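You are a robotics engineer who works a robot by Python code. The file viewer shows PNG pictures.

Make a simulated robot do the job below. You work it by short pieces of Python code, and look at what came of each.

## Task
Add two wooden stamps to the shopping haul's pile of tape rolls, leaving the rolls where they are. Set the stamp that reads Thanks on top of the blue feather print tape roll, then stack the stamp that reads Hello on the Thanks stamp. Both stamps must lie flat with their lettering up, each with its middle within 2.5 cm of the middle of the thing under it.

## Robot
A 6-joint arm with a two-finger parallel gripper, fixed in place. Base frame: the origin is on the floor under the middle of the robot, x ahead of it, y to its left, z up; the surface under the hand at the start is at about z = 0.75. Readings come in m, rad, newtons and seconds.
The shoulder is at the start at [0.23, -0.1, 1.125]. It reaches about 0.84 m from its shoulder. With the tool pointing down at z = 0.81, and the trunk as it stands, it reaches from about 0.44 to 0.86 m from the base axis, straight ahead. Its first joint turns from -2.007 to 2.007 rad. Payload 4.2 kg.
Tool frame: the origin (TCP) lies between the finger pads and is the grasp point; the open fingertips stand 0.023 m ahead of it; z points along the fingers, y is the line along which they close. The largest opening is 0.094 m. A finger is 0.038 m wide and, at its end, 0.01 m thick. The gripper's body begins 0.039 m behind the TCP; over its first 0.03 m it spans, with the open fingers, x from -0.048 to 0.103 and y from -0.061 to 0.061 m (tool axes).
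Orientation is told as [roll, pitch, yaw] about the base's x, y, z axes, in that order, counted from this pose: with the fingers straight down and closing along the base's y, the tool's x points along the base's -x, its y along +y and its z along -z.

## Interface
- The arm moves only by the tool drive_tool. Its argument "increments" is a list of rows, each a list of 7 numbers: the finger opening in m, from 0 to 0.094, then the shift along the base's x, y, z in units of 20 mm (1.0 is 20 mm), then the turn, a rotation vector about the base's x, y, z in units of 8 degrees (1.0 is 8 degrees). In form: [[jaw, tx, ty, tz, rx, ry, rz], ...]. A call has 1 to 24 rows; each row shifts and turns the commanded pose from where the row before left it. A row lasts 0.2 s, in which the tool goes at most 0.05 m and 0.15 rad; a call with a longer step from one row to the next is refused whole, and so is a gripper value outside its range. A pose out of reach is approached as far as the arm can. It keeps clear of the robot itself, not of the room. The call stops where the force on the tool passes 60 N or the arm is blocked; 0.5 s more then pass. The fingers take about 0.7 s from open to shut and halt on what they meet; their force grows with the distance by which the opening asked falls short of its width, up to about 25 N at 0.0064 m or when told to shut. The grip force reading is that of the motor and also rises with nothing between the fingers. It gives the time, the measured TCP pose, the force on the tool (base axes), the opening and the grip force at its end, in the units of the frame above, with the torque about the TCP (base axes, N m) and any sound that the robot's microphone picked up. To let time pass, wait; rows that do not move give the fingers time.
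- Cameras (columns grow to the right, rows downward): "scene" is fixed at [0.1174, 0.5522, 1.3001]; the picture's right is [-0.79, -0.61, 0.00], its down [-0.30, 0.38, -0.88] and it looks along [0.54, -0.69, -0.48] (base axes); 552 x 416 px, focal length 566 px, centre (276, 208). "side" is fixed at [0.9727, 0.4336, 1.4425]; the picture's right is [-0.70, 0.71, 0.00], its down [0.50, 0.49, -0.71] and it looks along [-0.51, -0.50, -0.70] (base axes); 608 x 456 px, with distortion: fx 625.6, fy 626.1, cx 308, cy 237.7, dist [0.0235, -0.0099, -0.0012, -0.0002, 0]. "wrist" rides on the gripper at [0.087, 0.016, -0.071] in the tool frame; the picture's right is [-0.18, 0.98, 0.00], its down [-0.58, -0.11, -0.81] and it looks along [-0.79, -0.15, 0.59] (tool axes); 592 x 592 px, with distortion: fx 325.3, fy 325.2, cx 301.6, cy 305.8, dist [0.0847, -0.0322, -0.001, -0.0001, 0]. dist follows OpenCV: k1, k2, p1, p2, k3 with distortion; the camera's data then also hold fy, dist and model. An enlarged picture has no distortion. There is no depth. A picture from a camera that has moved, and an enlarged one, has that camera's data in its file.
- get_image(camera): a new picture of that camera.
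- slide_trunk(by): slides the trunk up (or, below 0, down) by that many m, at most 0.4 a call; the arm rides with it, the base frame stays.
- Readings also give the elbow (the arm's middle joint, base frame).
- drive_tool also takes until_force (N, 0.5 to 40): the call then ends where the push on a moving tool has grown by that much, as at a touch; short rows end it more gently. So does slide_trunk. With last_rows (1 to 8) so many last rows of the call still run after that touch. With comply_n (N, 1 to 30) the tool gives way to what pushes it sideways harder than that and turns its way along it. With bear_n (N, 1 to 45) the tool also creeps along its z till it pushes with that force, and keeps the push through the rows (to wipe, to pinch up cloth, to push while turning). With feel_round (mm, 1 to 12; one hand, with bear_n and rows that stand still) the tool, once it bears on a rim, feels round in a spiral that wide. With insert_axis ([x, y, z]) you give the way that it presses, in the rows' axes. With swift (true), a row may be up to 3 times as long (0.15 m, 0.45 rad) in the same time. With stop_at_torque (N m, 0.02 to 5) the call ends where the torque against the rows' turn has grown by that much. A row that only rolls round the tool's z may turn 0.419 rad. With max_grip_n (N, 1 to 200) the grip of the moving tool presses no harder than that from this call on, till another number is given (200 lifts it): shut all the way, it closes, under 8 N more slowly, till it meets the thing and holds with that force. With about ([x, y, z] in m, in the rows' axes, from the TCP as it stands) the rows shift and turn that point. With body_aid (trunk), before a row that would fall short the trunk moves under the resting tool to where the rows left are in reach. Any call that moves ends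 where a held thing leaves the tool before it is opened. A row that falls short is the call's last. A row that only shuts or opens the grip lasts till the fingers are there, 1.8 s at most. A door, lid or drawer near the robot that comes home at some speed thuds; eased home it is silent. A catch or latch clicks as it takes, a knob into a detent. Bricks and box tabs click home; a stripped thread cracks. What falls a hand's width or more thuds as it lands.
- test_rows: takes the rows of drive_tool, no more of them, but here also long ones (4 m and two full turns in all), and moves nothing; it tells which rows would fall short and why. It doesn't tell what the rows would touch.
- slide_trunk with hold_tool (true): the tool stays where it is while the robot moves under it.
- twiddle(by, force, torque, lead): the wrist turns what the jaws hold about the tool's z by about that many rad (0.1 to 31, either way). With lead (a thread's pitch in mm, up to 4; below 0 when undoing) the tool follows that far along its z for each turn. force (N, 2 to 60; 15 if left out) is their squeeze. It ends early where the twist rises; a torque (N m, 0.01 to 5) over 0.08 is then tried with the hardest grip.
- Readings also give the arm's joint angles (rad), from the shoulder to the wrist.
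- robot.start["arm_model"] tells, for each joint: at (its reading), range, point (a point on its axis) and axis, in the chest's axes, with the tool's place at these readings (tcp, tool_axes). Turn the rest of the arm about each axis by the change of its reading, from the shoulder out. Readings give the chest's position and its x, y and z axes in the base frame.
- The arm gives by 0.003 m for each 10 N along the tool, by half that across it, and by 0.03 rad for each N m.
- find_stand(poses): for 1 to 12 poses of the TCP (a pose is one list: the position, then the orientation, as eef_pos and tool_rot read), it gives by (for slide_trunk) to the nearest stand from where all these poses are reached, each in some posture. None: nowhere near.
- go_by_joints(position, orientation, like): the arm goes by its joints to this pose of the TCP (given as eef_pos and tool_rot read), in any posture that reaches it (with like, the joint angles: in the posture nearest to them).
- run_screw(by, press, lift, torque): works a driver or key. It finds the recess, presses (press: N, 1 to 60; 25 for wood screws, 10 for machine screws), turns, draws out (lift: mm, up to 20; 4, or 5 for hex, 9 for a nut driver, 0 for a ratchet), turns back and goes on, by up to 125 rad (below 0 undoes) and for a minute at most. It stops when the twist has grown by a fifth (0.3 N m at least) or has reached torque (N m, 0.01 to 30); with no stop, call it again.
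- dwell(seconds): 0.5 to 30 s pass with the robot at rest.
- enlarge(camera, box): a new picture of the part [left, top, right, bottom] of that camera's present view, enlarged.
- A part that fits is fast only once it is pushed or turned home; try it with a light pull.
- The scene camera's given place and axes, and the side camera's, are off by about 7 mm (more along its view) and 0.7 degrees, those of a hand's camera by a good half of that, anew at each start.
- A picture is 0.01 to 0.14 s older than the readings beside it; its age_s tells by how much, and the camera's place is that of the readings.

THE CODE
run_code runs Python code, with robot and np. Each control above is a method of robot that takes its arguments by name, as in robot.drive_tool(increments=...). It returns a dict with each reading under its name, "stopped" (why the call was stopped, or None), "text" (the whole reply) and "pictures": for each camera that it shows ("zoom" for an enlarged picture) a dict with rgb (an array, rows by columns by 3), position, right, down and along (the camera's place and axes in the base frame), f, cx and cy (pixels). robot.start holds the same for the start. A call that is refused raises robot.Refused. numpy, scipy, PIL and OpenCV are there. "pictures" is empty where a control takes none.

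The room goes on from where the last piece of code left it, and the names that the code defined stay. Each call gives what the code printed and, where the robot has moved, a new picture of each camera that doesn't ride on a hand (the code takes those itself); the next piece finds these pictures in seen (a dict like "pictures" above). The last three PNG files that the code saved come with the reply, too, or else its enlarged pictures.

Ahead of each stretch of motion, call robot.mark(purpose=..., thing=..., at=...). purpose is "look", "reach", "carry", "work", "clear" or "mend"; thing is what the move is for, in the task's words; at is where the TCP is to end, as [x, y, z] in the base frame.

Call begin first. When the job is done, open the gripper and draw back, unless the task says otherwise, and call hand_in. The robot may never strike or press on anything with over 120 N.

Request:
begin()

```text
The code runs in /workdir/runs/start0.
time_s: 0.0
eef_pos: [0.6015, 0.0492, 1.0117]
tool_rot: [-0.001, -0.001, 0.0]
force: [-0.2, 0.1, -0.5]
moment: [0.01, 0.0, -0.01]
width: 0.0943
grasp_force: 0.0
joint angles: [-0.382, 0.468, 0.0, 2.054, 0.0, 0.62, 0.382]
elbow: [0.4073, -0.0297, 1.4212]
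trunk travel left (down, up): [-0.72, 0.27]
chest position: [0.2288, 0.0004, 1.1236]
chest axes: [[1.0, 0.0, -0.0001], [0.0, 1.0, 0.0], [0.0001, 0.0, 1.0]]
at 0 s; pictures: scene, side
```

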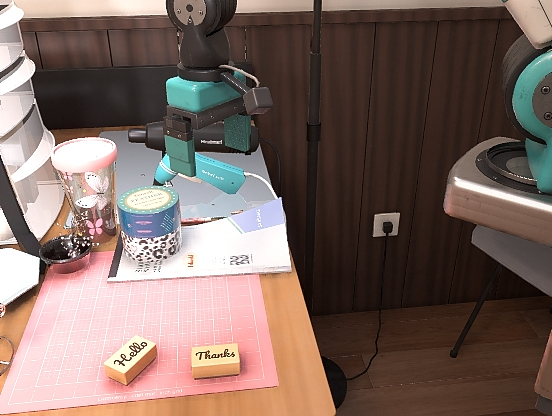

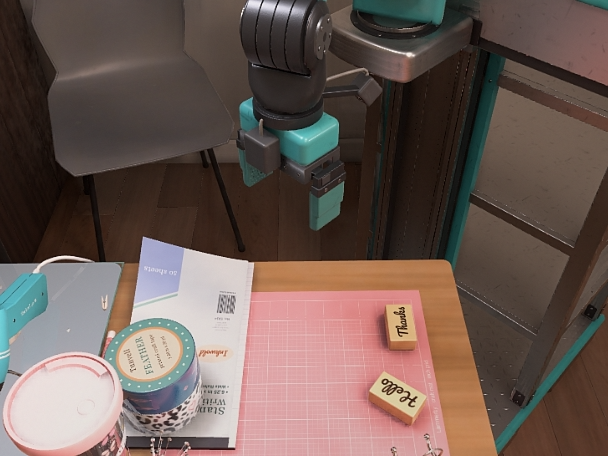

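```python
from PIL import Image
print(robot.start.keys())
print(robot.start['text'])
print(robot.start['arm_model'])
for k,p in robot.start['pictures'].items():
    print(k,{a:b for a,b in p.items() if a!='rgb'})
w0=robot.get_image(camera='wrist')
print(w0['text'])
p=w0['pictures']['wrist']
print({a:b for a,b in p.items() if a!='rgb'})
Image.fromarray(p['rgb']).save('w0.png')
z1=robot.enlarge(camera='scene',box=[90,300,250,410])['pictures']['zoom']
z2=robot.enlarge(camera='side',box=[330,290,470,430])['pictures']['zoom']
for n,z in (('z1',z1),('z2',z2)):
    print(z['rgb'].shape,{a:b for a,b in z.items() if a!='rgb'})
    Image.fromarray(z['rgb']).save(n+'.png')
```

```text
dict_keys(['stopped', 'text', 'time_s', 'eef_pos', 'tool_rot', 'force', 'moment', 'width', 'grasp_force', 'joint angles', 'elbow', 'trunk travel left (down, up)', 'chest position', 'chest axes', 'pictures', 'arm_model'])
time_s: 0.0
eef_pos: [0.6015, 0.0492, 1.0117]
tool_rot: [-0.001, -0.001, 0.0]
force: [-0.2, 0.1, -0.5]
moment: [0.01, 0.0, -0.01]
width: 0.0943
grasp_force: 0.0
joint angles: [-0.382, 0.468, 0.0, 2.054, 0.0, 0.62, 0.382]
elbow: [0.4073, -0.0297, 1.4212]
trunk travel left (down, up): [-0.72, 0.27]
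chest position: [0.2288, 0.0004, 1.1236]
chest axes: [[1.0, 0.0, -0.0001], [0.0, 1.0, 0.0], [0.0001, 0.0, 1.0]]
{'at': [-0.38205, 0.46757, 0.0, 2.0546, 0.0, 0.61924, 0.38205], 'range': [[-1.95477, 1.95477], [-0.31416, 2.70526], [0.0, 0.0], [0.03491, 2.56563], [-1.46608, 1.46608], [-2.00713, 2.00713], [-3.00197, 3.00197]], 'point': [[-0.0001, -0.1, -0.0999], [-0.0001, -0.1, 0.0001], [0.0438, -0.0823, 0.0938], [0.1765, -0.029, 0.2959], [0.3302, 0.0327, 0.1264], [0.3712, 0.0492, 0.0645], [0.3712, 0.0492, -0.0055]], 'axis': [[0.0001, 0.0, -1.0], [-0.3728, 0.9279, -0.0001], [0.0, 0.0, 0.0], [-0.3728, 0.9279, -0.0001], [-0.7556, -0.3036, -0.5805], [-0.3728, 0.9279, 0.0], [0.0001, 0.0, -1.0]], 'slides': [False, False, False, False, False, False, False], 'tcp': [0.3712, 0.0492, -0.1125], 'tool_axes': [[-1.0, 0.0, -0.0001], [0.0, 1.0, 0.0], [0.0001, 0.0, -1.0]]}
scene {'position': array([0.1174, 0.5522, 1.3001]), 'right': array([-0.7909, -0.6119,  0.    ]), 'down': array([-0.2958,  0.3824, -0.8753]), 'along': array([ 0.5356, -0.6924, -0.4835]), 'f': 566.3, 'cx': 276.0, 'cy': 208.0, 'age_s': 0.099}
wrist {'position': array([0.5134, 0.066 , 1.0802]), 'right': array([1.843e-01, 9.829e-01, 4.000e-04]), 'down': array([ 0.5795, -0.109 ,  0.8077]), 'along': array([ 0.7938, -0.1487, -0.5897]), 'f': 325.3, 'cx': 301.6, 'cy': 305.8, 'fy': 325.2, 'dist': array([ 0.0847, -0.0322, -0.001 , -0.0001,  0.    ]), 'model': 'radial', 'age_s': 0.129}
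side {'position': array([0.9727, 0.4336, 1.4425]), 'right': array([-0.6997,  0.7144,  0.    ]), 'down': array([ 0.5031,  0.4927, -0.71  ]), 'along': array([-0.5073, -0.4968, -0.7042]), 'f': 625.6, 'cx': 308.0, 'cy': 237.7, 'fy': 626.1, 'dist': array([ 0.0235, -0.0099, -0.0012, -0.0002,  0.    ]), 'model': 'radial', 'age_s': 0.101}
taken
{'position': array([0.5134, 0.066 , 1.0802]), 'right': array([1.843e-01, 9.829e-01, 4.000e-04]), 'down': array([ 0.5795, -0.109 ,  0.8077]), 'along': array([ 0.7938, -0.1487, -0.5897]), 'f': 325.3, 'cx': 301.6, 'cy': 305.8, 'fy': 325.2, 'dist': array([ 0.0847, -0.0322, -0.001 , -0.0001,  0.    ]), 'model': 'radial', 'age_s': 0.129}
(416, 552, 3) {'position': array([0.1174, 0.5522, 1.3001]), 'right': array([-0.7909, -0.6119,  0.    ]), 'down': array([-0.2958,  0.3824, -0.8753]), 'along': array([ 0.5356, -0.6924, -0.4835]), 'f': 1953.7, 'cx': 641.7, 'cy': -299.2, 'age_s': 0.099}
(454, 608, 3) {'position': array([0.9727, 0.4336, 1.4425]), 'right': array([-0.6997,  0.7144,  0.    ]), 'down': array([ 0.5031,  0.4927, -0.71  ]), 'along': array([-0.5073, -0.4968, -0.7042]), 'f': 2035.4, 'cx': 4.9, 'cy': -170.2, 'age_s': 0.101}
at 0 s; pictures: w0.png, z1.png, z2.png
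```

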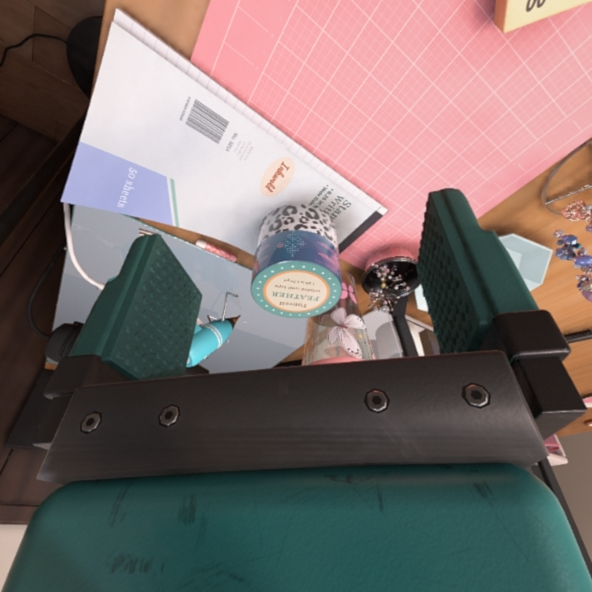

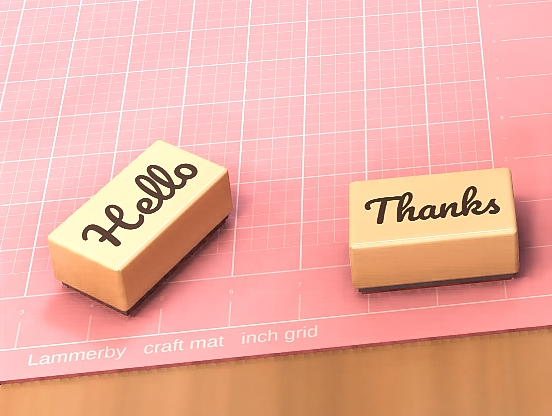

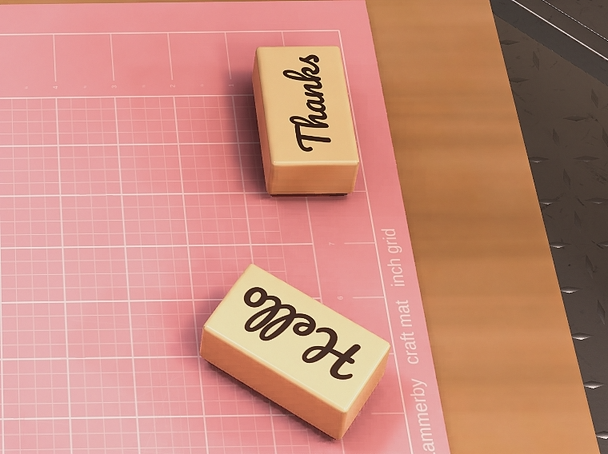

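```python
z3=robot.enlarge(camera='scene',box=[80,160,230,273])['pictures']['zoom']
z4=robot.enlarge(camera='side',box=[60,305,250,447])['pictures']['zoom']
z5=robot.enlarge(camera='wrist',box=[225,190,365,330])['pictures']['zoom']
for n,z in (('z3',z3),('z4',z4),('z5',z5)):
    print(z['rgb'].shape,{a:b for a,b in z.items() if a!='rgb'})
    Image.fromarray(z['rgb']).save(n+'.png')
```

```text
(416, 552, 3) {'position': array([0.1174, 0.5522, 1.3001]), 'right': array([-0.7909, -0.6119,  0.    ]), 'down': array([-0.2958,  0.3824, -0.8753]), 'along': array([ 0.5356, -0.6924, -0.4835]), 'f': 2083.9, 'cx': 721.3, 'cy': 176.7, 'age_s': 0.099}
(454, 608, 3) {'position': array([0.9727, 0.4336, 1.4425]), 'right': array([-0.6997,  0.7144,  0.    ]), 'down': array([ 0.5031,  0.4927, -0.71  ]), 'along': array([-0.5073, -0.4968, -0.7042]), 'f': 2006.6, 'cx': 793.1, 'cy': -215.4, 'age_s': 0.101}
(592, 592, 3) {'position': array([0.5134, 0.066 , 1.0802]), 'right': array([1.843e-01, 9.829e-01, 4.000e-04]), 'down': array([ 0.5795, -0.109 ,  0.8077]), 'along': array([ 0.7938, -0.1487, -0.5897]), 'f': 1381.5, 'cx': 323.7, 'cy': 487.9, 'age_s': 0.129}
at 0 s; pictures: z3.png, z4.png, z5.png
```

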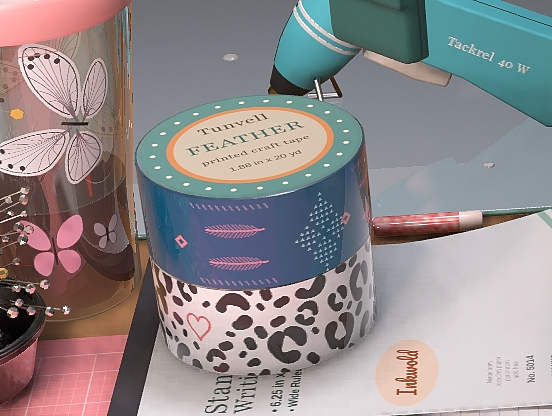

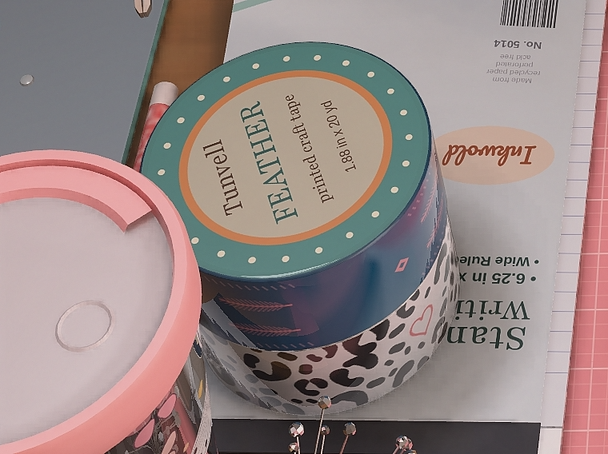

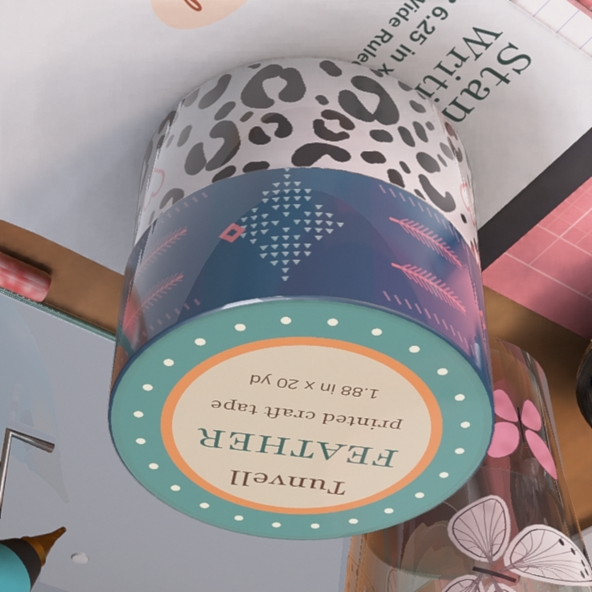

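```python
import cv2
def ray(p,uv):
    u,v=uv
    if 'dist' in p and p.get('dist') is not None:
        K=np.array([[p['f'],0,p['cx']],[0,p.get('fy',p['f']),p['cy']],[0,0,1]])
        x,y=cv2.undistortPoints(np.array([[[u,v]]],float),K,np.array(p['dist'],float))[0,0]
    else:
        x=(u-p['cx'])/p['f'];y=(v-p['cy'])/p.get('fy',p['f'])
    d=x*p['right']+y*p['down']+p['along']
    return np.array(p['position']),d/np.linalg.norm(d)
def tri(obs):
    A=np.zeros((3,3));b=np.zeros(3);R=[]
    for p,uv in obs:
        o,d=ray(p,uv);M=np.eye(3)-np.outer(d,d);A+=M;b+=M@o;R.append((o,M))
    X=np.linalg.solve(A,b)
    return X,[round(float(np.linalg.norm(M@(X-o))),4) for o,M in R]
def onz(p,uv,z):
    o,d=ray(p,uv);return o+d*(z-o[2])/d[2]
def proj(p,X):
    d=np.array(X)-p['position'];c=np.array([d@p['right'],d@p['down'],d@p['along']])
    K=np.array([[p['f'],0,p['cx']],[0,p.get('fy',p['f']),p['cy']],[0,0,1]])
    return cv2.projectPoints(c[None],np.zeros(3),np.zeros(3),K,np.array(p.get('dist',np.zeros(5)),float))[0][0,0]
np.set_printoptions(precision=4,suppress=True)
Ts=[(350,182),(508,168),(517,232),(349,247)];Td=[(271,164),(257,47),(341,46),(359,163)]
Hs=[(48,238),(158,139),(228,169),(119,270)];Hd=[(346,412),(203,326),(250,264),(390,344)]
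for n,a,b in (('T',Ts,Td),('H',Hs,Hd)):
    P=[]
    for u,v in zip(a,b):
        X,r=tri([(z1,u),(z2,v)]);print(n,X,r);P.append(X)
    P=np.array(P);L=(P[1]-P[0]+P[2]-P[3])/2;W=(P[0]-P[3]+P[1]-P[2])/2
    print('c',P.mean(0),'L',np.linalg.norm(L),np.degrees(np.arctan2(L[1],L[0])),'W',np.linalg.norm(W),np.degrees(np.arctan2(W[1],W[0])))
print('T bottom',tri([(z1,(359,293)),(z2,(348,197))]))
print('H bottom',tri([(z1,(62,285)),(z2,(337,440))]))
print('roll',tri([(z3,(250,146)),(z4,(286,158))]),tri([(z3,(250,146)),(z4,(286,158)),(z5,(301,426))]))
sc=robot.start['pictures']['scene'];sd=robot.start['pictures']['side']
print('cup',tri([(sc,(84,152)),(sd,(63,405))]))
print('mat corner',tri([(sc,(278,385)),(sd,(419,290))]))
```

```text
T [0.5533 0.1717 0.7755] [0.0001, 0.0001]
T [0.5104 0.1291 0.7754] [0.0002, 0.0002]
T [0.4851 0.1535 0.7754] [0.0007, 0.0007]
T [0.5287 0.1966 0.776 ] [0.0001, 0.0001]
c [0.5194 0.1627 0.7756] L 0.06089188625281014 -135.23322537443244 W 0.03514930111299875 -44.64194428874708
H [0.62   0.261  0.7762] [0.0008, 0.0008]
H [0.6294 0.2012 0.7769] [0.0006, 0.0006]
H [0.5955 0.1957 0.7758] [0.0002, 0.0002]
H [0.5864 0.2554 0.7762] [0.0007, 0.0007]
c [0.6078 0.2283 0.7763] L 0.060509805273288836 -81.20640931648643 W 0.034207132301754734 9.327075763064869
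T bottom (array([0.5284, 0.1945, 0.7508]), [0.0002, 0.0002])
H bottom (array([0.6188, 0.2596, 0.7522]), [0.001, 0.001])
roll (array([0.8046, 0.0178, 0.8499]), [0.0007, 0.0007]) (array([0.8048, 0.0112, 0.8448]), [0.0056, 0.0037, 0.0062])
cup (array([0.9134, 0.0544, 0.9199]), [0.0019, 0.0019])
mat corner (array([0.4376, 0.1346, 0.7496]), [0.0004, 0.0004])
at 0 s; pictures: none, as the robot has not moved
```

```python
z6=robot.enlarge(camera='scene',box=[130,60,300,188])['pictures']['zoom']
z7=robot.enlarge(camera='side',box=[190,65,420,238])['pictures']['zoom']
z8=robot.enlarge(camera='scene',box=[0,120,200,270])['pictures']['zoom']
for n,z in (('z6',z6),('z7',z7),('z8',z8)):
    Image.fromarray(z['rgb']).resize((z['rgb'].shape[1]*2,z['rgb'].shape[0]*2),Image.LANCZOS).save(n+'.png')
```

```text
at 0 s; pictures: z6.png, z7.png, z8.png
```

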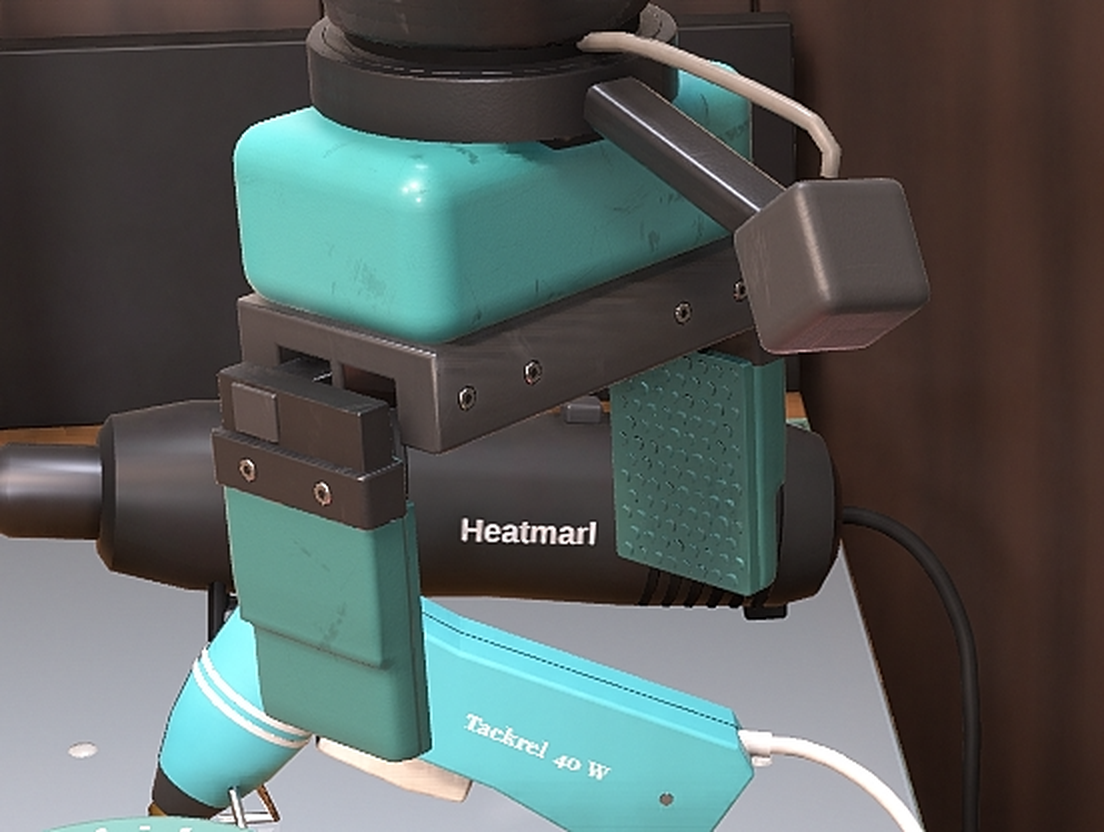

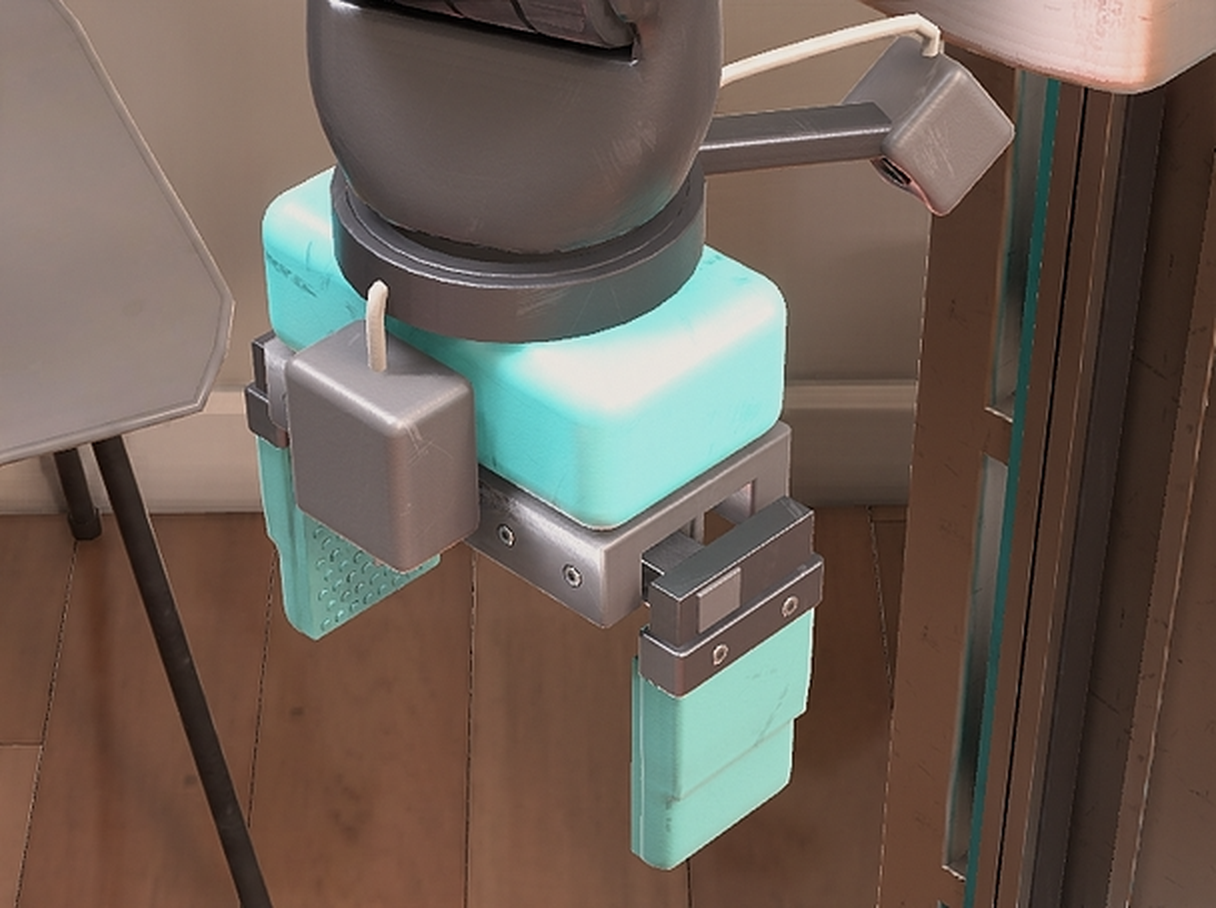

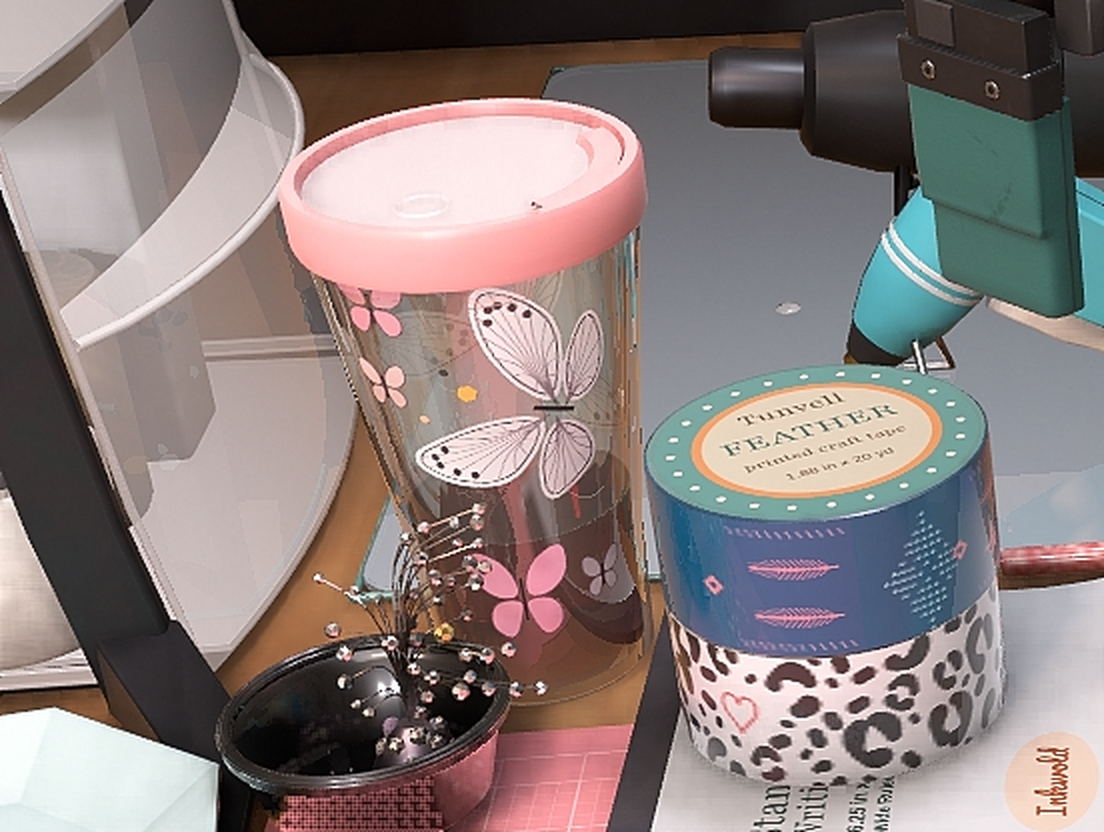

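```python
from scipy.optimize import least_squares
from scipy.spatial.transform import Rotation as Rot
h=lambda u,v:(u/2,v/2)
a=tri([(z6,h(248,468)),(z7,h(720,654))]);b=tri([(z6,h(323,493)),(z7,h(790,605))])
print(a,b,(a[0]+b[0])/2-np.array(robot.start['eef_pos']))
a=tri([(z6,h(264,718)),(z7,h(672,870))]);b=tri([(z6,h(402,764)),(z7,h(792,785))])
print(a,b,(a[0]+b[0])/2-np.array(robot.start['eef_pos']))
# circles
def fitc(obs,x0):
    def f(x):
        return [np.linalg.norm(onz(p,uv,x[2])[:2]-x[:2])-x[3] for p,uv in obs]
    r=least_squares(f,x0);return r.x,np.abs(r.fun).max()
cup=[(z8,h(*u)) for u in [(279,185),(330,130),(420,103),(520,97),(600,111),(640,150),(590,198),(500,226),(400,233),(320,220)]]+[(z4,u) for u in [(0,156),(55,149),(120,163),(170,205),(191,260),(182,325),(140,385),(70,432)]]+[(sd,(4,420))]
print('cup',fitc(cup,[.91,.05,.92,.05]))
roll=[(z3,u) for u in [(135,160),(170,117),(230,97),(290,94),(345,110),(364,135),(330,175),(270,194),(200,196),(155,183)]]+[(z4,u) for u in [(142,165),(180,96),(240,54),(310,41),(380,59),(424,110),(428,170),(380,240),(300,273),(230,274)]]
print('roll',fitc(roll,[.8,.02,.85,.05]))
z9=robot.enlarge(camera='wrist',box=[100,0,400,300])['pictures']['zoom']
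z10=robot.enlarge(camera='side',box=[100,225,400,450])['pictures']['zoom']
z11=robot.enlarge(camera='scene',box=[100,170,300,320])['pictures']['zoom']
def save2(n,z,s=2): Image.fromarray(z['rgb']).resize((z['rgb'].shape[1]*s,z['rgb'].shape[0]*s),Image.LANCZOS).save(n+'.png')
for n,z in (('z9',z9),('z10',z10),('z11',z11)): save2(n,z)
```

```text
(array([0.6237, 0.1162, 1.0438]), [0.0017, 0.0017]) (array([0.6038, 0.1158, 1.0435]), [0.0017, 0.0017]) [0.0122 0.0668 0.0319]
(array([0.6308, 0.1117, 0.9885]), [0.001, 0.001]) (array([0.5945, 0.1103, 0.9878]), [0.002, 0.002]) [ 0.0112  0.0618 -0.0236]
cup (array([0.9118, 0.0546, 0.9273, 0.0525]), np.float64(0.0021023366364079227))
roll (array([0.8039, 0.0183, 0.852 , 0.0505]), np.float64(0.0017373574005076428))
at 0 s; pictures: z9.png, z10.png, z11.png
```

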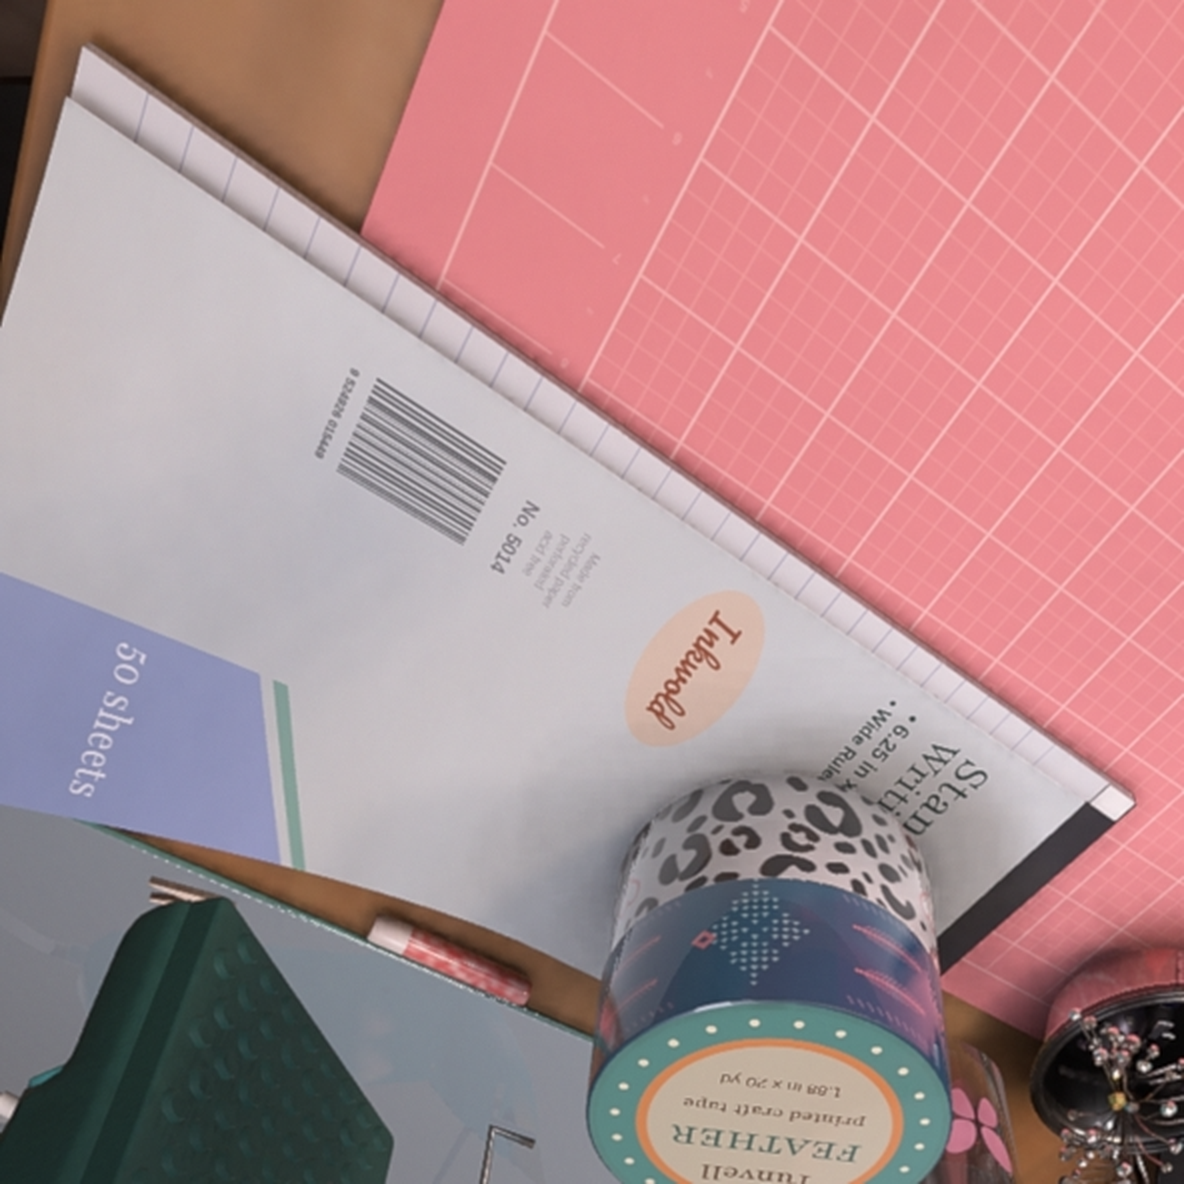

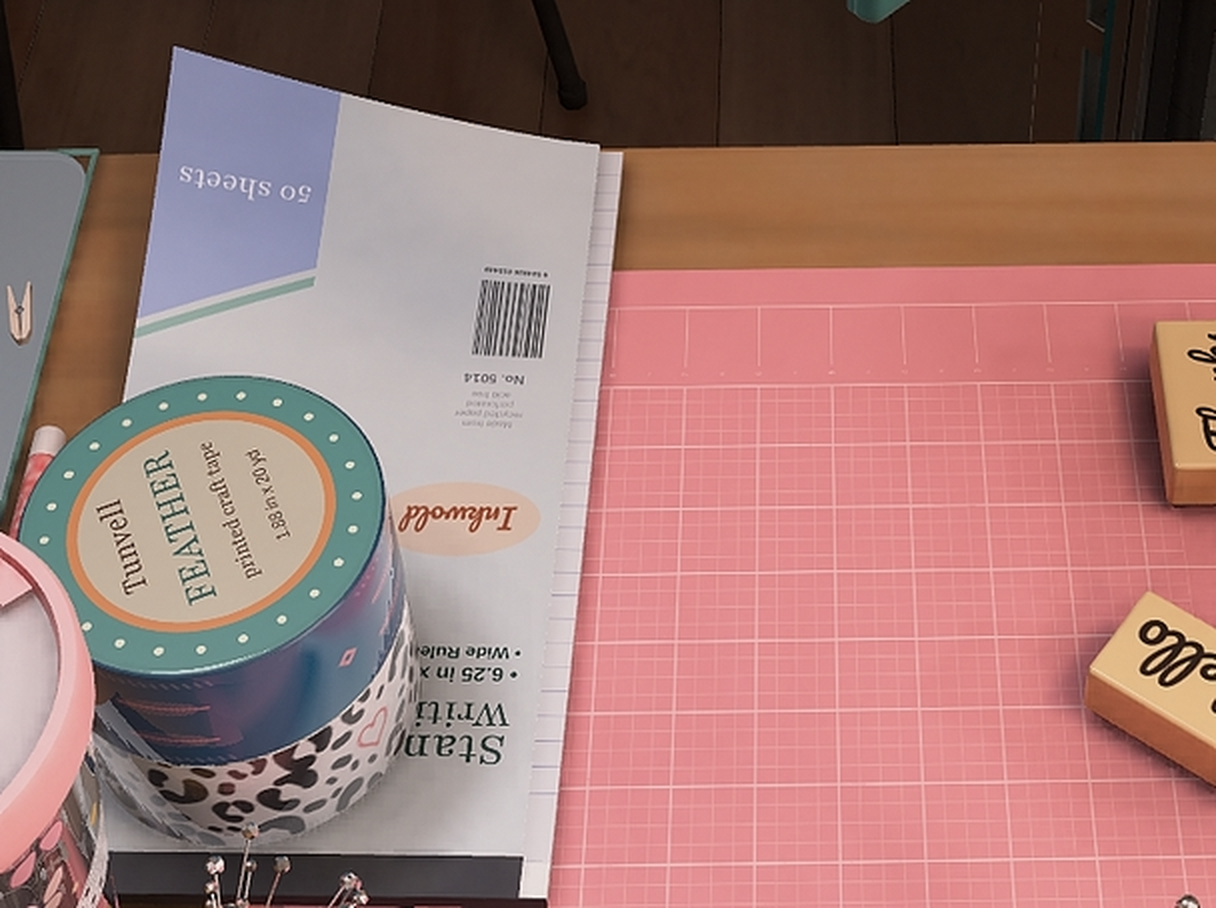

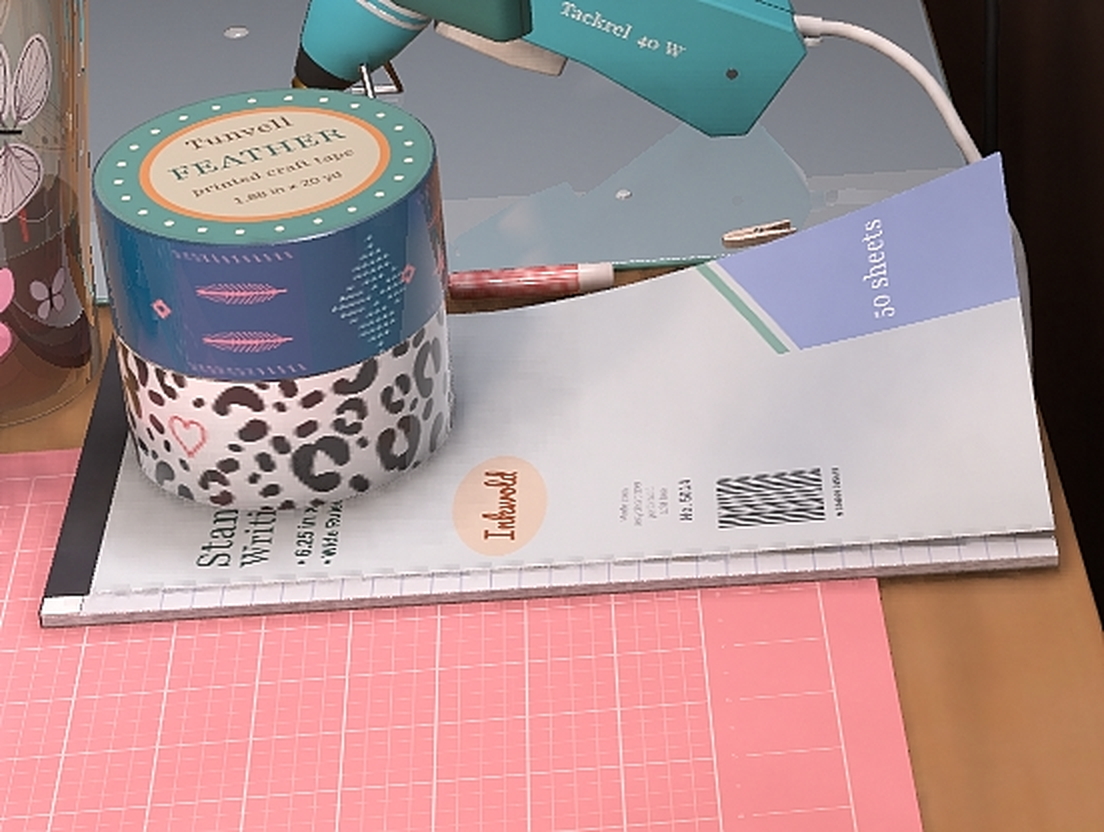

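```python
R0=np.diag([-1.,1,-1])
def Rtool(rot): return Rot.from_euler('xyz',rot).as_matrix()@R0
W0=w0['pictures']['wrist']
S0=(np.array([0.6007,0.0496,1.0108]),Rtool([0,0,0]))
for p in (sc,z1,z3,z6,z8,z11): p['cam']='scene'
for p in (sd,z2,z4,z7,z10): p['cam']='side'
for p in (W0,z5,z9): p['cam']='wrist';p['Rt']=S0[1]
pts={}
for i in range(4):
    pts['T%d'%i]=[(z1,Ts[i]),(z2,Td[i])];pts['H%d'%i]=[(z1,Hs[i]),(z2,Hd[i])]
pts['H1'].append((W0,(504,32)))
pts['roll']=[(z3,(250,145)),(z4,(286,157)),(z5,(301,428))]
pts['padA']=[(z9,h(84,46)),(z10,h(622,153)),(z11,h(1057,552))]
pts['padA2']=[(z9,h(66,98)),(z10,h(599,145)),(z11,h(1054,530))]
pts['padB']=[(z9,h(1134,803)),(z10,h(547,898)),(z11,h(41,614))]
pts['blue']=[(z9,h(260,674)),(z10,h(317,267)),(z11,h(802,349))]
pts['curl']=[(W0,(61.5,202)),(z10,h(174,46)),(z11,h(1000,151))]
pts['b1']=[(z9,h(893,705)),(z10,h(518,653)),(z11,h(327,562))]
pts['b2']=[(z9,h(912,719)),(z10,h(514,676)),(z11,h(301,562))]
pts['bar']=[(z9,h(506,462)),(z10,h(542,358)),(z11,h(719,530))]
pts['dia']=[(z5,(232,234)),(z3,(346,218))]
pts['mat']=[(sc,(278,385)),(sd,(419,290))]
# hand points: function of shape params g
hand=[]
def add(fn,S,obs):
    for p,uv in obs: hand.append((fn,S,p,uv))
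add(lambda g:[-g[0],g[1],g[2]],S0,[(z6,h(248,468)),(z7,h(720,654))])
add(lambda g:[ g[0],g[1],g[2]],S0,[(z6,h(323,493)),(z7,h(790,605))])
add(lambda g:[ g[3],g[4],g[6]],S0,[(z6,h(467,398)),(W0,(476.5,395.5))])
add(lambda g:[ g[3],g[5],g[6]],S0,[(z6,h(533,372)),(W0,(377,400.5))])
add(lambda g:[ g[3],-g[5],g[6]],S0,[(z6,h(683,312)),(W0,(169.5,415.5))])
add(lambda g:[ g[3],-g[4],g[6]],S0,[(z6,h(741,290)),(W0,(90.5,422))])
add(lambda g:[-g[3],g[4],g[6]],S0,[(z7,h(572,575))])
add(lambda g:[-g[3],g[5],g[6]],S0,[(z7,h(506,535))])
add(lambda g:[-g[7],g[8],0.023],S0,[(z6,h(264,718)),(z7,h(672,870))])
add(lambda g:[ g[7],g[8],0.023],S0,[(z6,h(402,764)),(z7,h(792,785))])
g0=np.array([.01,.061,-.032,.024,.04,.025,-.047,.018,.057])
CI={'scene':0,'side':1,'wrist':2}
def corr(p,c):
    d=c[6*CI[p['cam']]:][:6];t,r=d[:3],d[3:]
    if p['cam']=='wrist': t=p['Rt']@t;r=p['Rt']@r
    M=Rot.from_rotvec(r).as_matrix();q=dict(p);q['position']=p['position']+t
    for k in('right','down','along'):q[k]=M@p[k]
    return q
def BA(verbose=True):
    names=list(pts);X0=np.array([tri(pts[n])[0] for n in names]);ng=len(g0)
    sig=np.array(([.006]*3+[.009]*3)*2+[.003]*3+[.005]*3)
    def f(x):
        c=x[:18];g=x[18:18+ng];X=x[18+ng:].reshape(-1,3);r=[c/sig,[(g[8]-.0565)/.002]]
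        def e(p,uv,Y):
            q=corr(p,c);dist=np.linalg.norm(Y-q['position'])
            return (proj(q,Y)-uv)/p['f']*dist/0.0006
        for n,Y in zip(names,X):
            for p,uv in pts[n]: r.append(e(p,uv,Y))
        for fn,S,p,uv in hand: r.append(e(p,uv,S[0]+S[1]@np.array(fn(g))))
        return np.concatenate(r)
    s=least_squares(f,np.r_[np.zeros(18),g0,X0.ravel()],loss='soft_l1',x_scale=0.01)
    c=s.x[:18];X=dict(zip(names,s.x[18+ng:].reshape(-1,3)))
    if verbose:
        print('rms',np.sqrt(np.mean(s.fun**2)),'max',np.abs(s.fun).max());print(c.reshape(3,6));print(s.x[18:18+ng])
        for n in names: print(n,X[n])
    return c,X
C,X=BA()
def rect(P):
    P=np.array(P);L=(P[1]-P[0]+P[2]-P[3])/2;W=(P[0]-P[3]+P[1]-P[2])/2
    print('c',P.mean(0),'L %.4f %.1f W %.4f %.1f'%(np.linalg.norm(L),np.degrees(np.arctan2(L[1],L[0])),np.linalg.norm(W),np.degrees(np.arctan2(W[1],W[0]))))
    return P.mean(0)
Tc=rect([X['T%d'%i] for i in range(4)]);Hc=rect([X['H%d'%i] for i in range(4)])
print('cup',fitc([(corr(p,C),u) for p,u in cup],[.91,.05,.92,.05]))
print('roll',fitc([(corr(p,C),u) for p,u in roll],[.8,.02,.85,.05]))
print(robot.find_stand(poses=[[*Tc[:2],.78,0,0,.78],[*Hc[:2],.78,0,0,1.72],[.795,.01,.878,0,0,.33],[.795,.01,.98,0,0,.33]])['text'])
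```

```text
rms 0.4164623510075144 max 2.0125764232500742
[[-0.0062 -0.0036 -0.008  -0.0032 -0.0049 -0.0066]
 [-0.0061 -0.0029  0.0046 -0.0034  0.0002 -0.0072]
 [ 0.0021  0.002  -0.001  -0.0021  0.0039 -0.0015]]
[ 0.01    0.0618 -0.0322  0.0263  0.039   0.0214 -0.0477  0.0181  0.0569]
T0 [0.5423 0.1678 0.7766]
H0 [0.6095 0.2562 0.7765]
T1 [0.4993 0.1258 0.7769]
H1 [0.6184 0.1965 0.7773]
T2 [0.4741 0.1506 0.7771]
H2 [0.5847 0.1912 0.7765]
T3 [0.5178 0.1931 0.7772]
H3 [0.5758 0.2511 0.7768]
roll [0.7936 0.01   0.8495]
padA [ 0.5589 -0.0785  0.7558]
padA2 [ 0.5646 -0.0851  0.7589]
padB [0.7752 0.1247 0.7566]
blue [ 0.6795 -0.1038  0.7712]
curl [ 0.6673 -0.1937  0.8097]
b1 [0.7278 0.0574 0.7577]
b2 [0.7338 0.0622 0.7573]
bar [ 0.6457 -0.0251  0.7582]
dia [0.743  0.002  0.8255]
mat [0.4269 0.1323 0.752 ]
c [0.5084 0.1593 0.777 ] L 0.0605 -135.7 W 0.0353 -45.2
c [0.5971 0.2237 0.7768] L 0.0604 -81.6 W 0.0341 8.8
cup (array([0.9018, 0.0454, 0.9258, 0.0529]), np.float64(0.0022287002898312216))
roll (array([0.7929, 0.0104, 0.8511, 0.0509]), np.float64(0.0013942083255977025))
by: 0.0
at 0 s; pictures: scene, side
```

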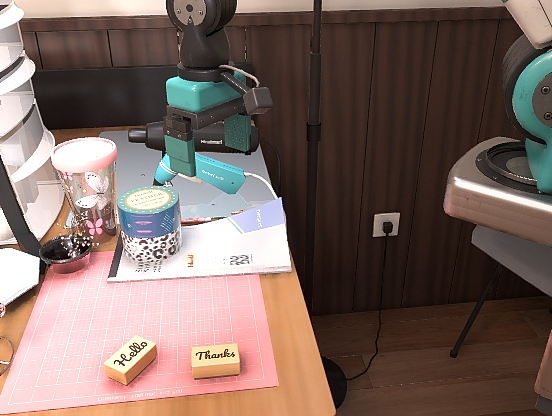

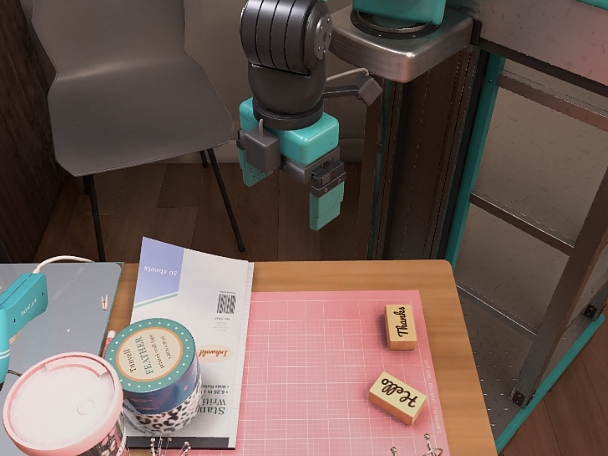

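```python
from scipy.special import comb
def rows_for(ctrl,rot0,rot1,j0,j1,n=None,vmax=0.04,wmax=0.13,turn=(0,1)):
    ctrl=np.array(ctrl,float);k=len(ctrl)-1;t=np.linspace(0,1,400)
    B=sum(comb(k,i)*(t**i*(1-t)**(k-i))[:,None]*ctrl[i] for i in range(k+1))
    s=np.r_[0,np.cumsum(np.linalg.norm(np.diff(B,axis=0),axis=1))];s/=s[-1]
    rv=(Rot.from_euler('xyz',rot1)*Rot.from_euler('xyz',rot0).inv()).as_rotvec()
    for N in ([n] if n else range(3,25)):
        u=(np.arange(N)+.5)/N;v=np.minimum(1,np.minimum(u,1-u)/0.25+0.1);e=np.r_[0,np.cumsum(v)]/v.sum()
        P=np.stack([np.interp(e,s,B[:,i]) for i in range(3)],1)
        a=np.clip((e-turn[0])/(turn[1]-turn[0]),0,1)
        dP=np.diff(P,axis=0);dA=np.diff(a)[:,None]*rv
        if np.linalg.norm(dP,axis=1).max()<=vmax and np.linalg.norm(dA,axis=1).max()<=wmax: break
    return [[float(j0+(j1-j0)*e[i+1]),*map(float,dP[i]/0.02),*map(float,dA[i]/np.radians(8))] for i in range(N)],P
yT=np.radians(44.5)
p0=S0[0];hov=np.array([Tc[0],Tc[1],0.835])
rows,P=rows_for([p0,[Tc[0]+.01,Tc[1]-.01,0.94],hov],[0,0,0],[0,0,yT],0.07,0.07)
t=robot.test_rows(increments=rows);print(len(rows),t['text'])
robot.mark(purpose='reach',thing='Thanks stamp',at=[float(Tc[0]),float(Tc[1]),0.78])
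r=robot.drive_tool(increments=rows);print(r['text'])
W1=robot.get_image(camera='wrist')['pictures']['wrist'];r1=r
print({a:b for a,b in W1.items() if a!='rgb'})
save2('w1',W1)
```

```text
8 every row is in reach
time_s: 2.1
eef_pos: [0.5085, 0.1589, 0.8369]
tool_rot: [-0.002, -0.002, 0.775]
force: [0.6, -0.2, 1.2]
moment: [0.0, -0.05, -0.02]
width: 0.0699
grasp_force: 0.0
joint angles: [-0.752, 0.895, 0.0, 2.093, 0.002, 0.154, -0.024]
elbow: [0.4467, 0.1031, 1.3153]
joints allow a turn about the tool's z of: [2.967, -2.967]
trunk travel left (down, up): [-0.72, 0.27]
chest position: [0.2288, 0.0004, 1.1236]
chest axes: [[1.0, 0.0, -0.0001], [0.0, 1.0, 0.0], [0.0001, 0.0, 1.0]]
{'position': array([0.4343, 0.1097, 0.9064]), 'right': array([-0.5581,  0.8297, -0.0017]), 'down': array([0.4885, 0.3304, 0.8076]), 'along': array([ 0.6706,  0.4499, -0.5898]), 'f': 325.3, 'cx': 301.6, 'cy': 305.8, 'fy': 325.2, 'dist': array([ 0.0847, -0.0322, -0.001 , -0.0001,  0.    ]), 'model': 'radial', 'age_s': 0.12}
at 2 s; pictures: scene, side, w1.png
```

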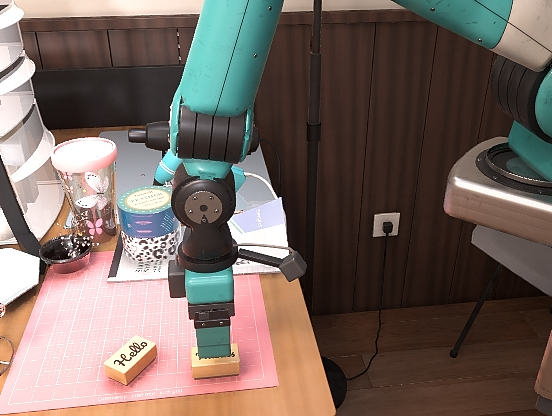

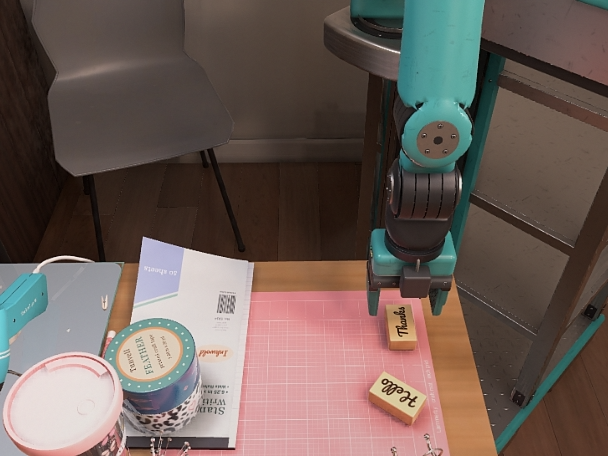

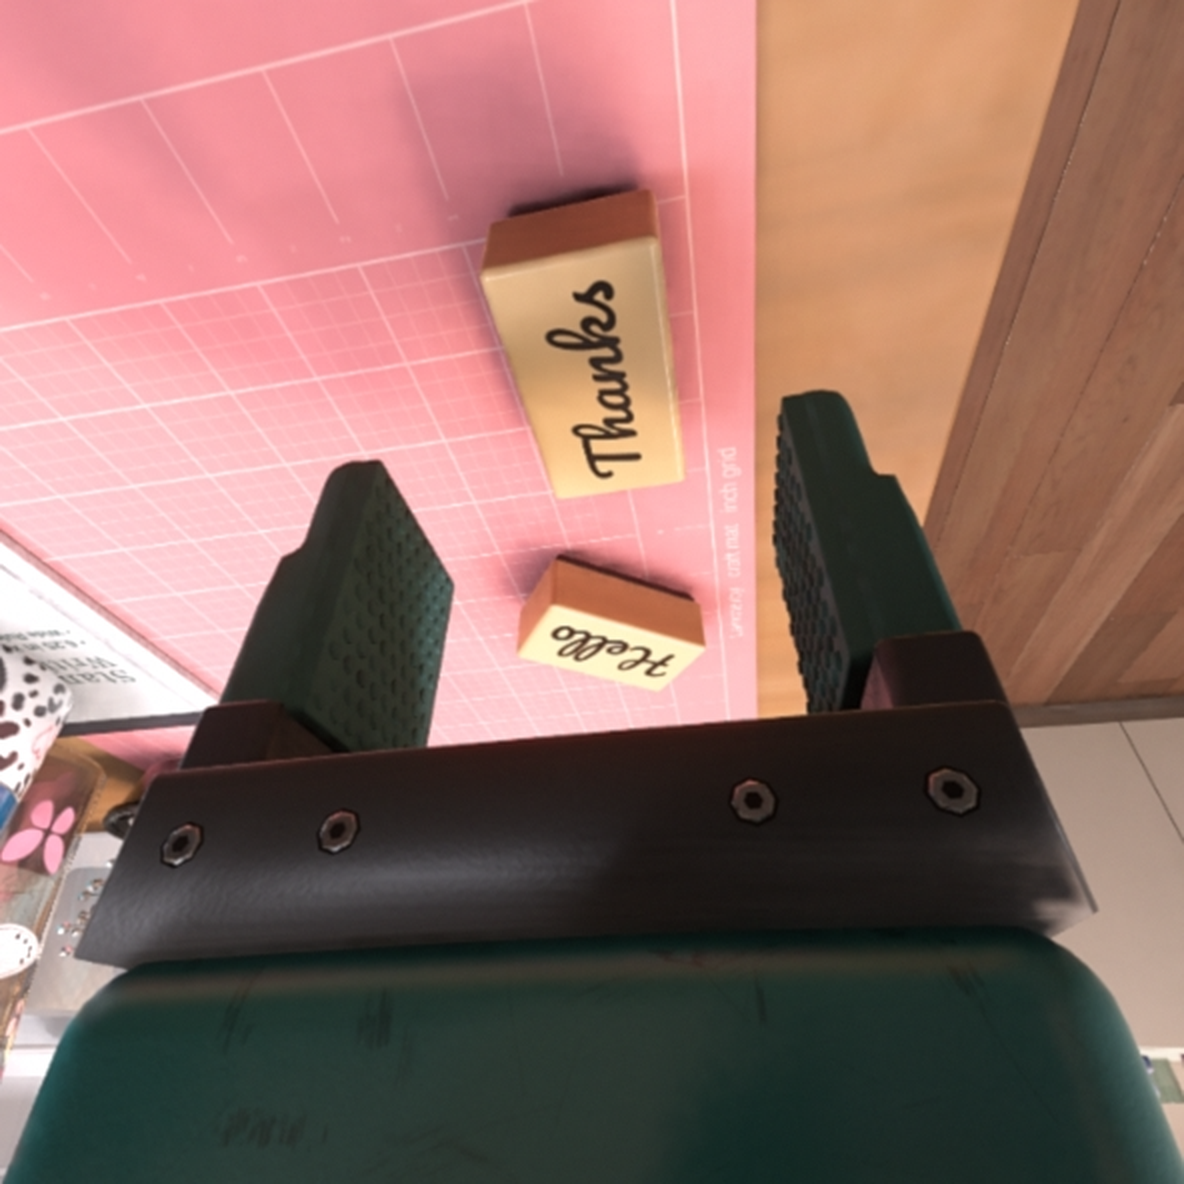

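```python
W1['cam']='wrist';W1['Rt']=Rtool(r1['tool_rot'])
wo={'T0':h(557,499),'T1':h(481,275),'T2':h(659,235),'T3':h(684,480),'H0':h(661,691),'H1':h(517,655),'H2':h(553,603),'H3':h(705,647)}
for n,uv in wo.items():
    print(n,onz(corr(W1,C),uv,X[n][2])-X[n]);pts[n].append((W1,uv))
C,X=BA()
Tc=rect([X['T%d'%i] for i in range(4)]);Hc=rect([X['H%d'%i] for i in range(4)])
cupf=fitc([(corr(p,C),u) for p,u in cup],[.91,.05,.92,.05]);rollf=fitc([(corr(p,C),u) for p,u in roll],[.8,.02,.85,.05]);print(cupf,rollf)
```

```text
T0 [0.0002 0.0016 0.    ]
T1 [0.     0.0008 0.    ]
T2 [-0.0001  0.0004  0.    ]
T3 [-0.0004  0.0003  0.    ]
H0 [0.0009 0.0026 0.    ]
H1 [-0.0004  0.0006  0.    ]
H2 [-0.0007  0.0012  0.    ]
H3 [-0.0003  0.0006  0.    ]
rms 0.42532761266388697 max 2.025970040764986
[[-0.0063 -0.0022 -0.0058 -0.0013 -0.0034 -0.0079]
 [-0.0052 -0.0024  0.0062 -0.0017  0.0004 -0.0073]
 [ 0.0022  0.0021 -0.0011 -0.0039  0.0051 -0.0005]]
[ 0.01    0.0622 -0.0323  0.0262  0.0392  0.0215 -0.0476  0.0181  0.0573]
T0 [0.5421 0.169  0.7765]
H0 [0.6094 0.2576 0.7767]
T1 [0.4991 0.1267 0.7765]
H1 [0.6183 0.1974 0.7767]
T2 [0.4738 0.1513 0.7765]
H2 [0.5843 0.1923 0.7761]
T3 [0.5175 0.1939 0.7767]
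H3 [0.5757 0.2521 0.7764]
roll [0.7938 0.0101 0.8486]
padA [ 0.5584 -0.0784  0.7546]
padA2 [ 0.5642 -0.085   0.7577]
padB [0.7754 0.1253 0.7557]
blue [ 0.6793 -0.1038  0.7699]
curl [ 0.6671 -0.1941  0.8083]
b1 [0.7279 0.0579 0.7567]
b2 [0.7339 0.0627 0.7563]
bar [ 0.6456 -0.0248  0.7571]
dia [0.7432 0.0021 0.8245]
mat [0.4264 0.1333 0.7515]
c [0.5081 0.1602 0.7765] L 0.0607 -135.6 W 0.0351 -44.8
c [0.5969 0.2249 0.7765] L 0.0607 -81.7 W 0.0342 8.9
(array([0.9023, 0.0455, 0.9251, 0.053 ]), np.float64(0.002040635024235106)) (array([0.7931, 0.0106, 0.8503, 0.051 ]), np.float64(0.001443860640336643))
at 2 s; pictures: none, as the robot has not moved
```

```python
gT=np.array([Tc[0],Tc[1],0.7795])
rows,P=rows_for([hov,gT],[0,0,yT],[0,0,yT],0.07,0.06,n=4)
rows+=[[0.06,0,0,0,0,0,0],[0,0,0,0,0,0,0]]
r=robot.drive_tool(increments=rows,max_grip_n=15);print(r['text']);r2=r
W2=robot.get_image(camera='wrist')['pictures']['wrist'];print(W2['position']);save2('w2',W2)
z=robot.enlarge(camera='scene',box=[150,300,290,405])['pictures']['zoom'];save2('za',z,1)
```

```text
time_s: 4.4
eef_pos: [0.5067, 0.1593, 0.7806]
tool_rot: [-0.002, 0.002, 0.776]
force: [-0.2, 0.2, 1.0]
mean force: [-0.23, -0.01, -0.17]
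moment: [0.0, -0.03, 0.04]
width: 0.0353
grasp_force: 14.3
joint angles: [-0.754, 1.058, 0.0, 2.016, 0.002, 0.07, -0.021]
elbow: [0.4634, 0.1209, 1.2648]
joints allow a turn about the tool's z of: [2.967, -2.967]
trunk travel left (down, up): [-0.72, 0.27]
chest position: [0.2287, 0.0004, 1.1236]
chest axes: [[1.0, 0.0, 0.0], [0.0, 1.0, 0.0], [0.0, 0.0, 1.0]]
[0.4344 0.1108 0.8503]
at 4 s; pictures: scene, side, w2.png, za.png
```

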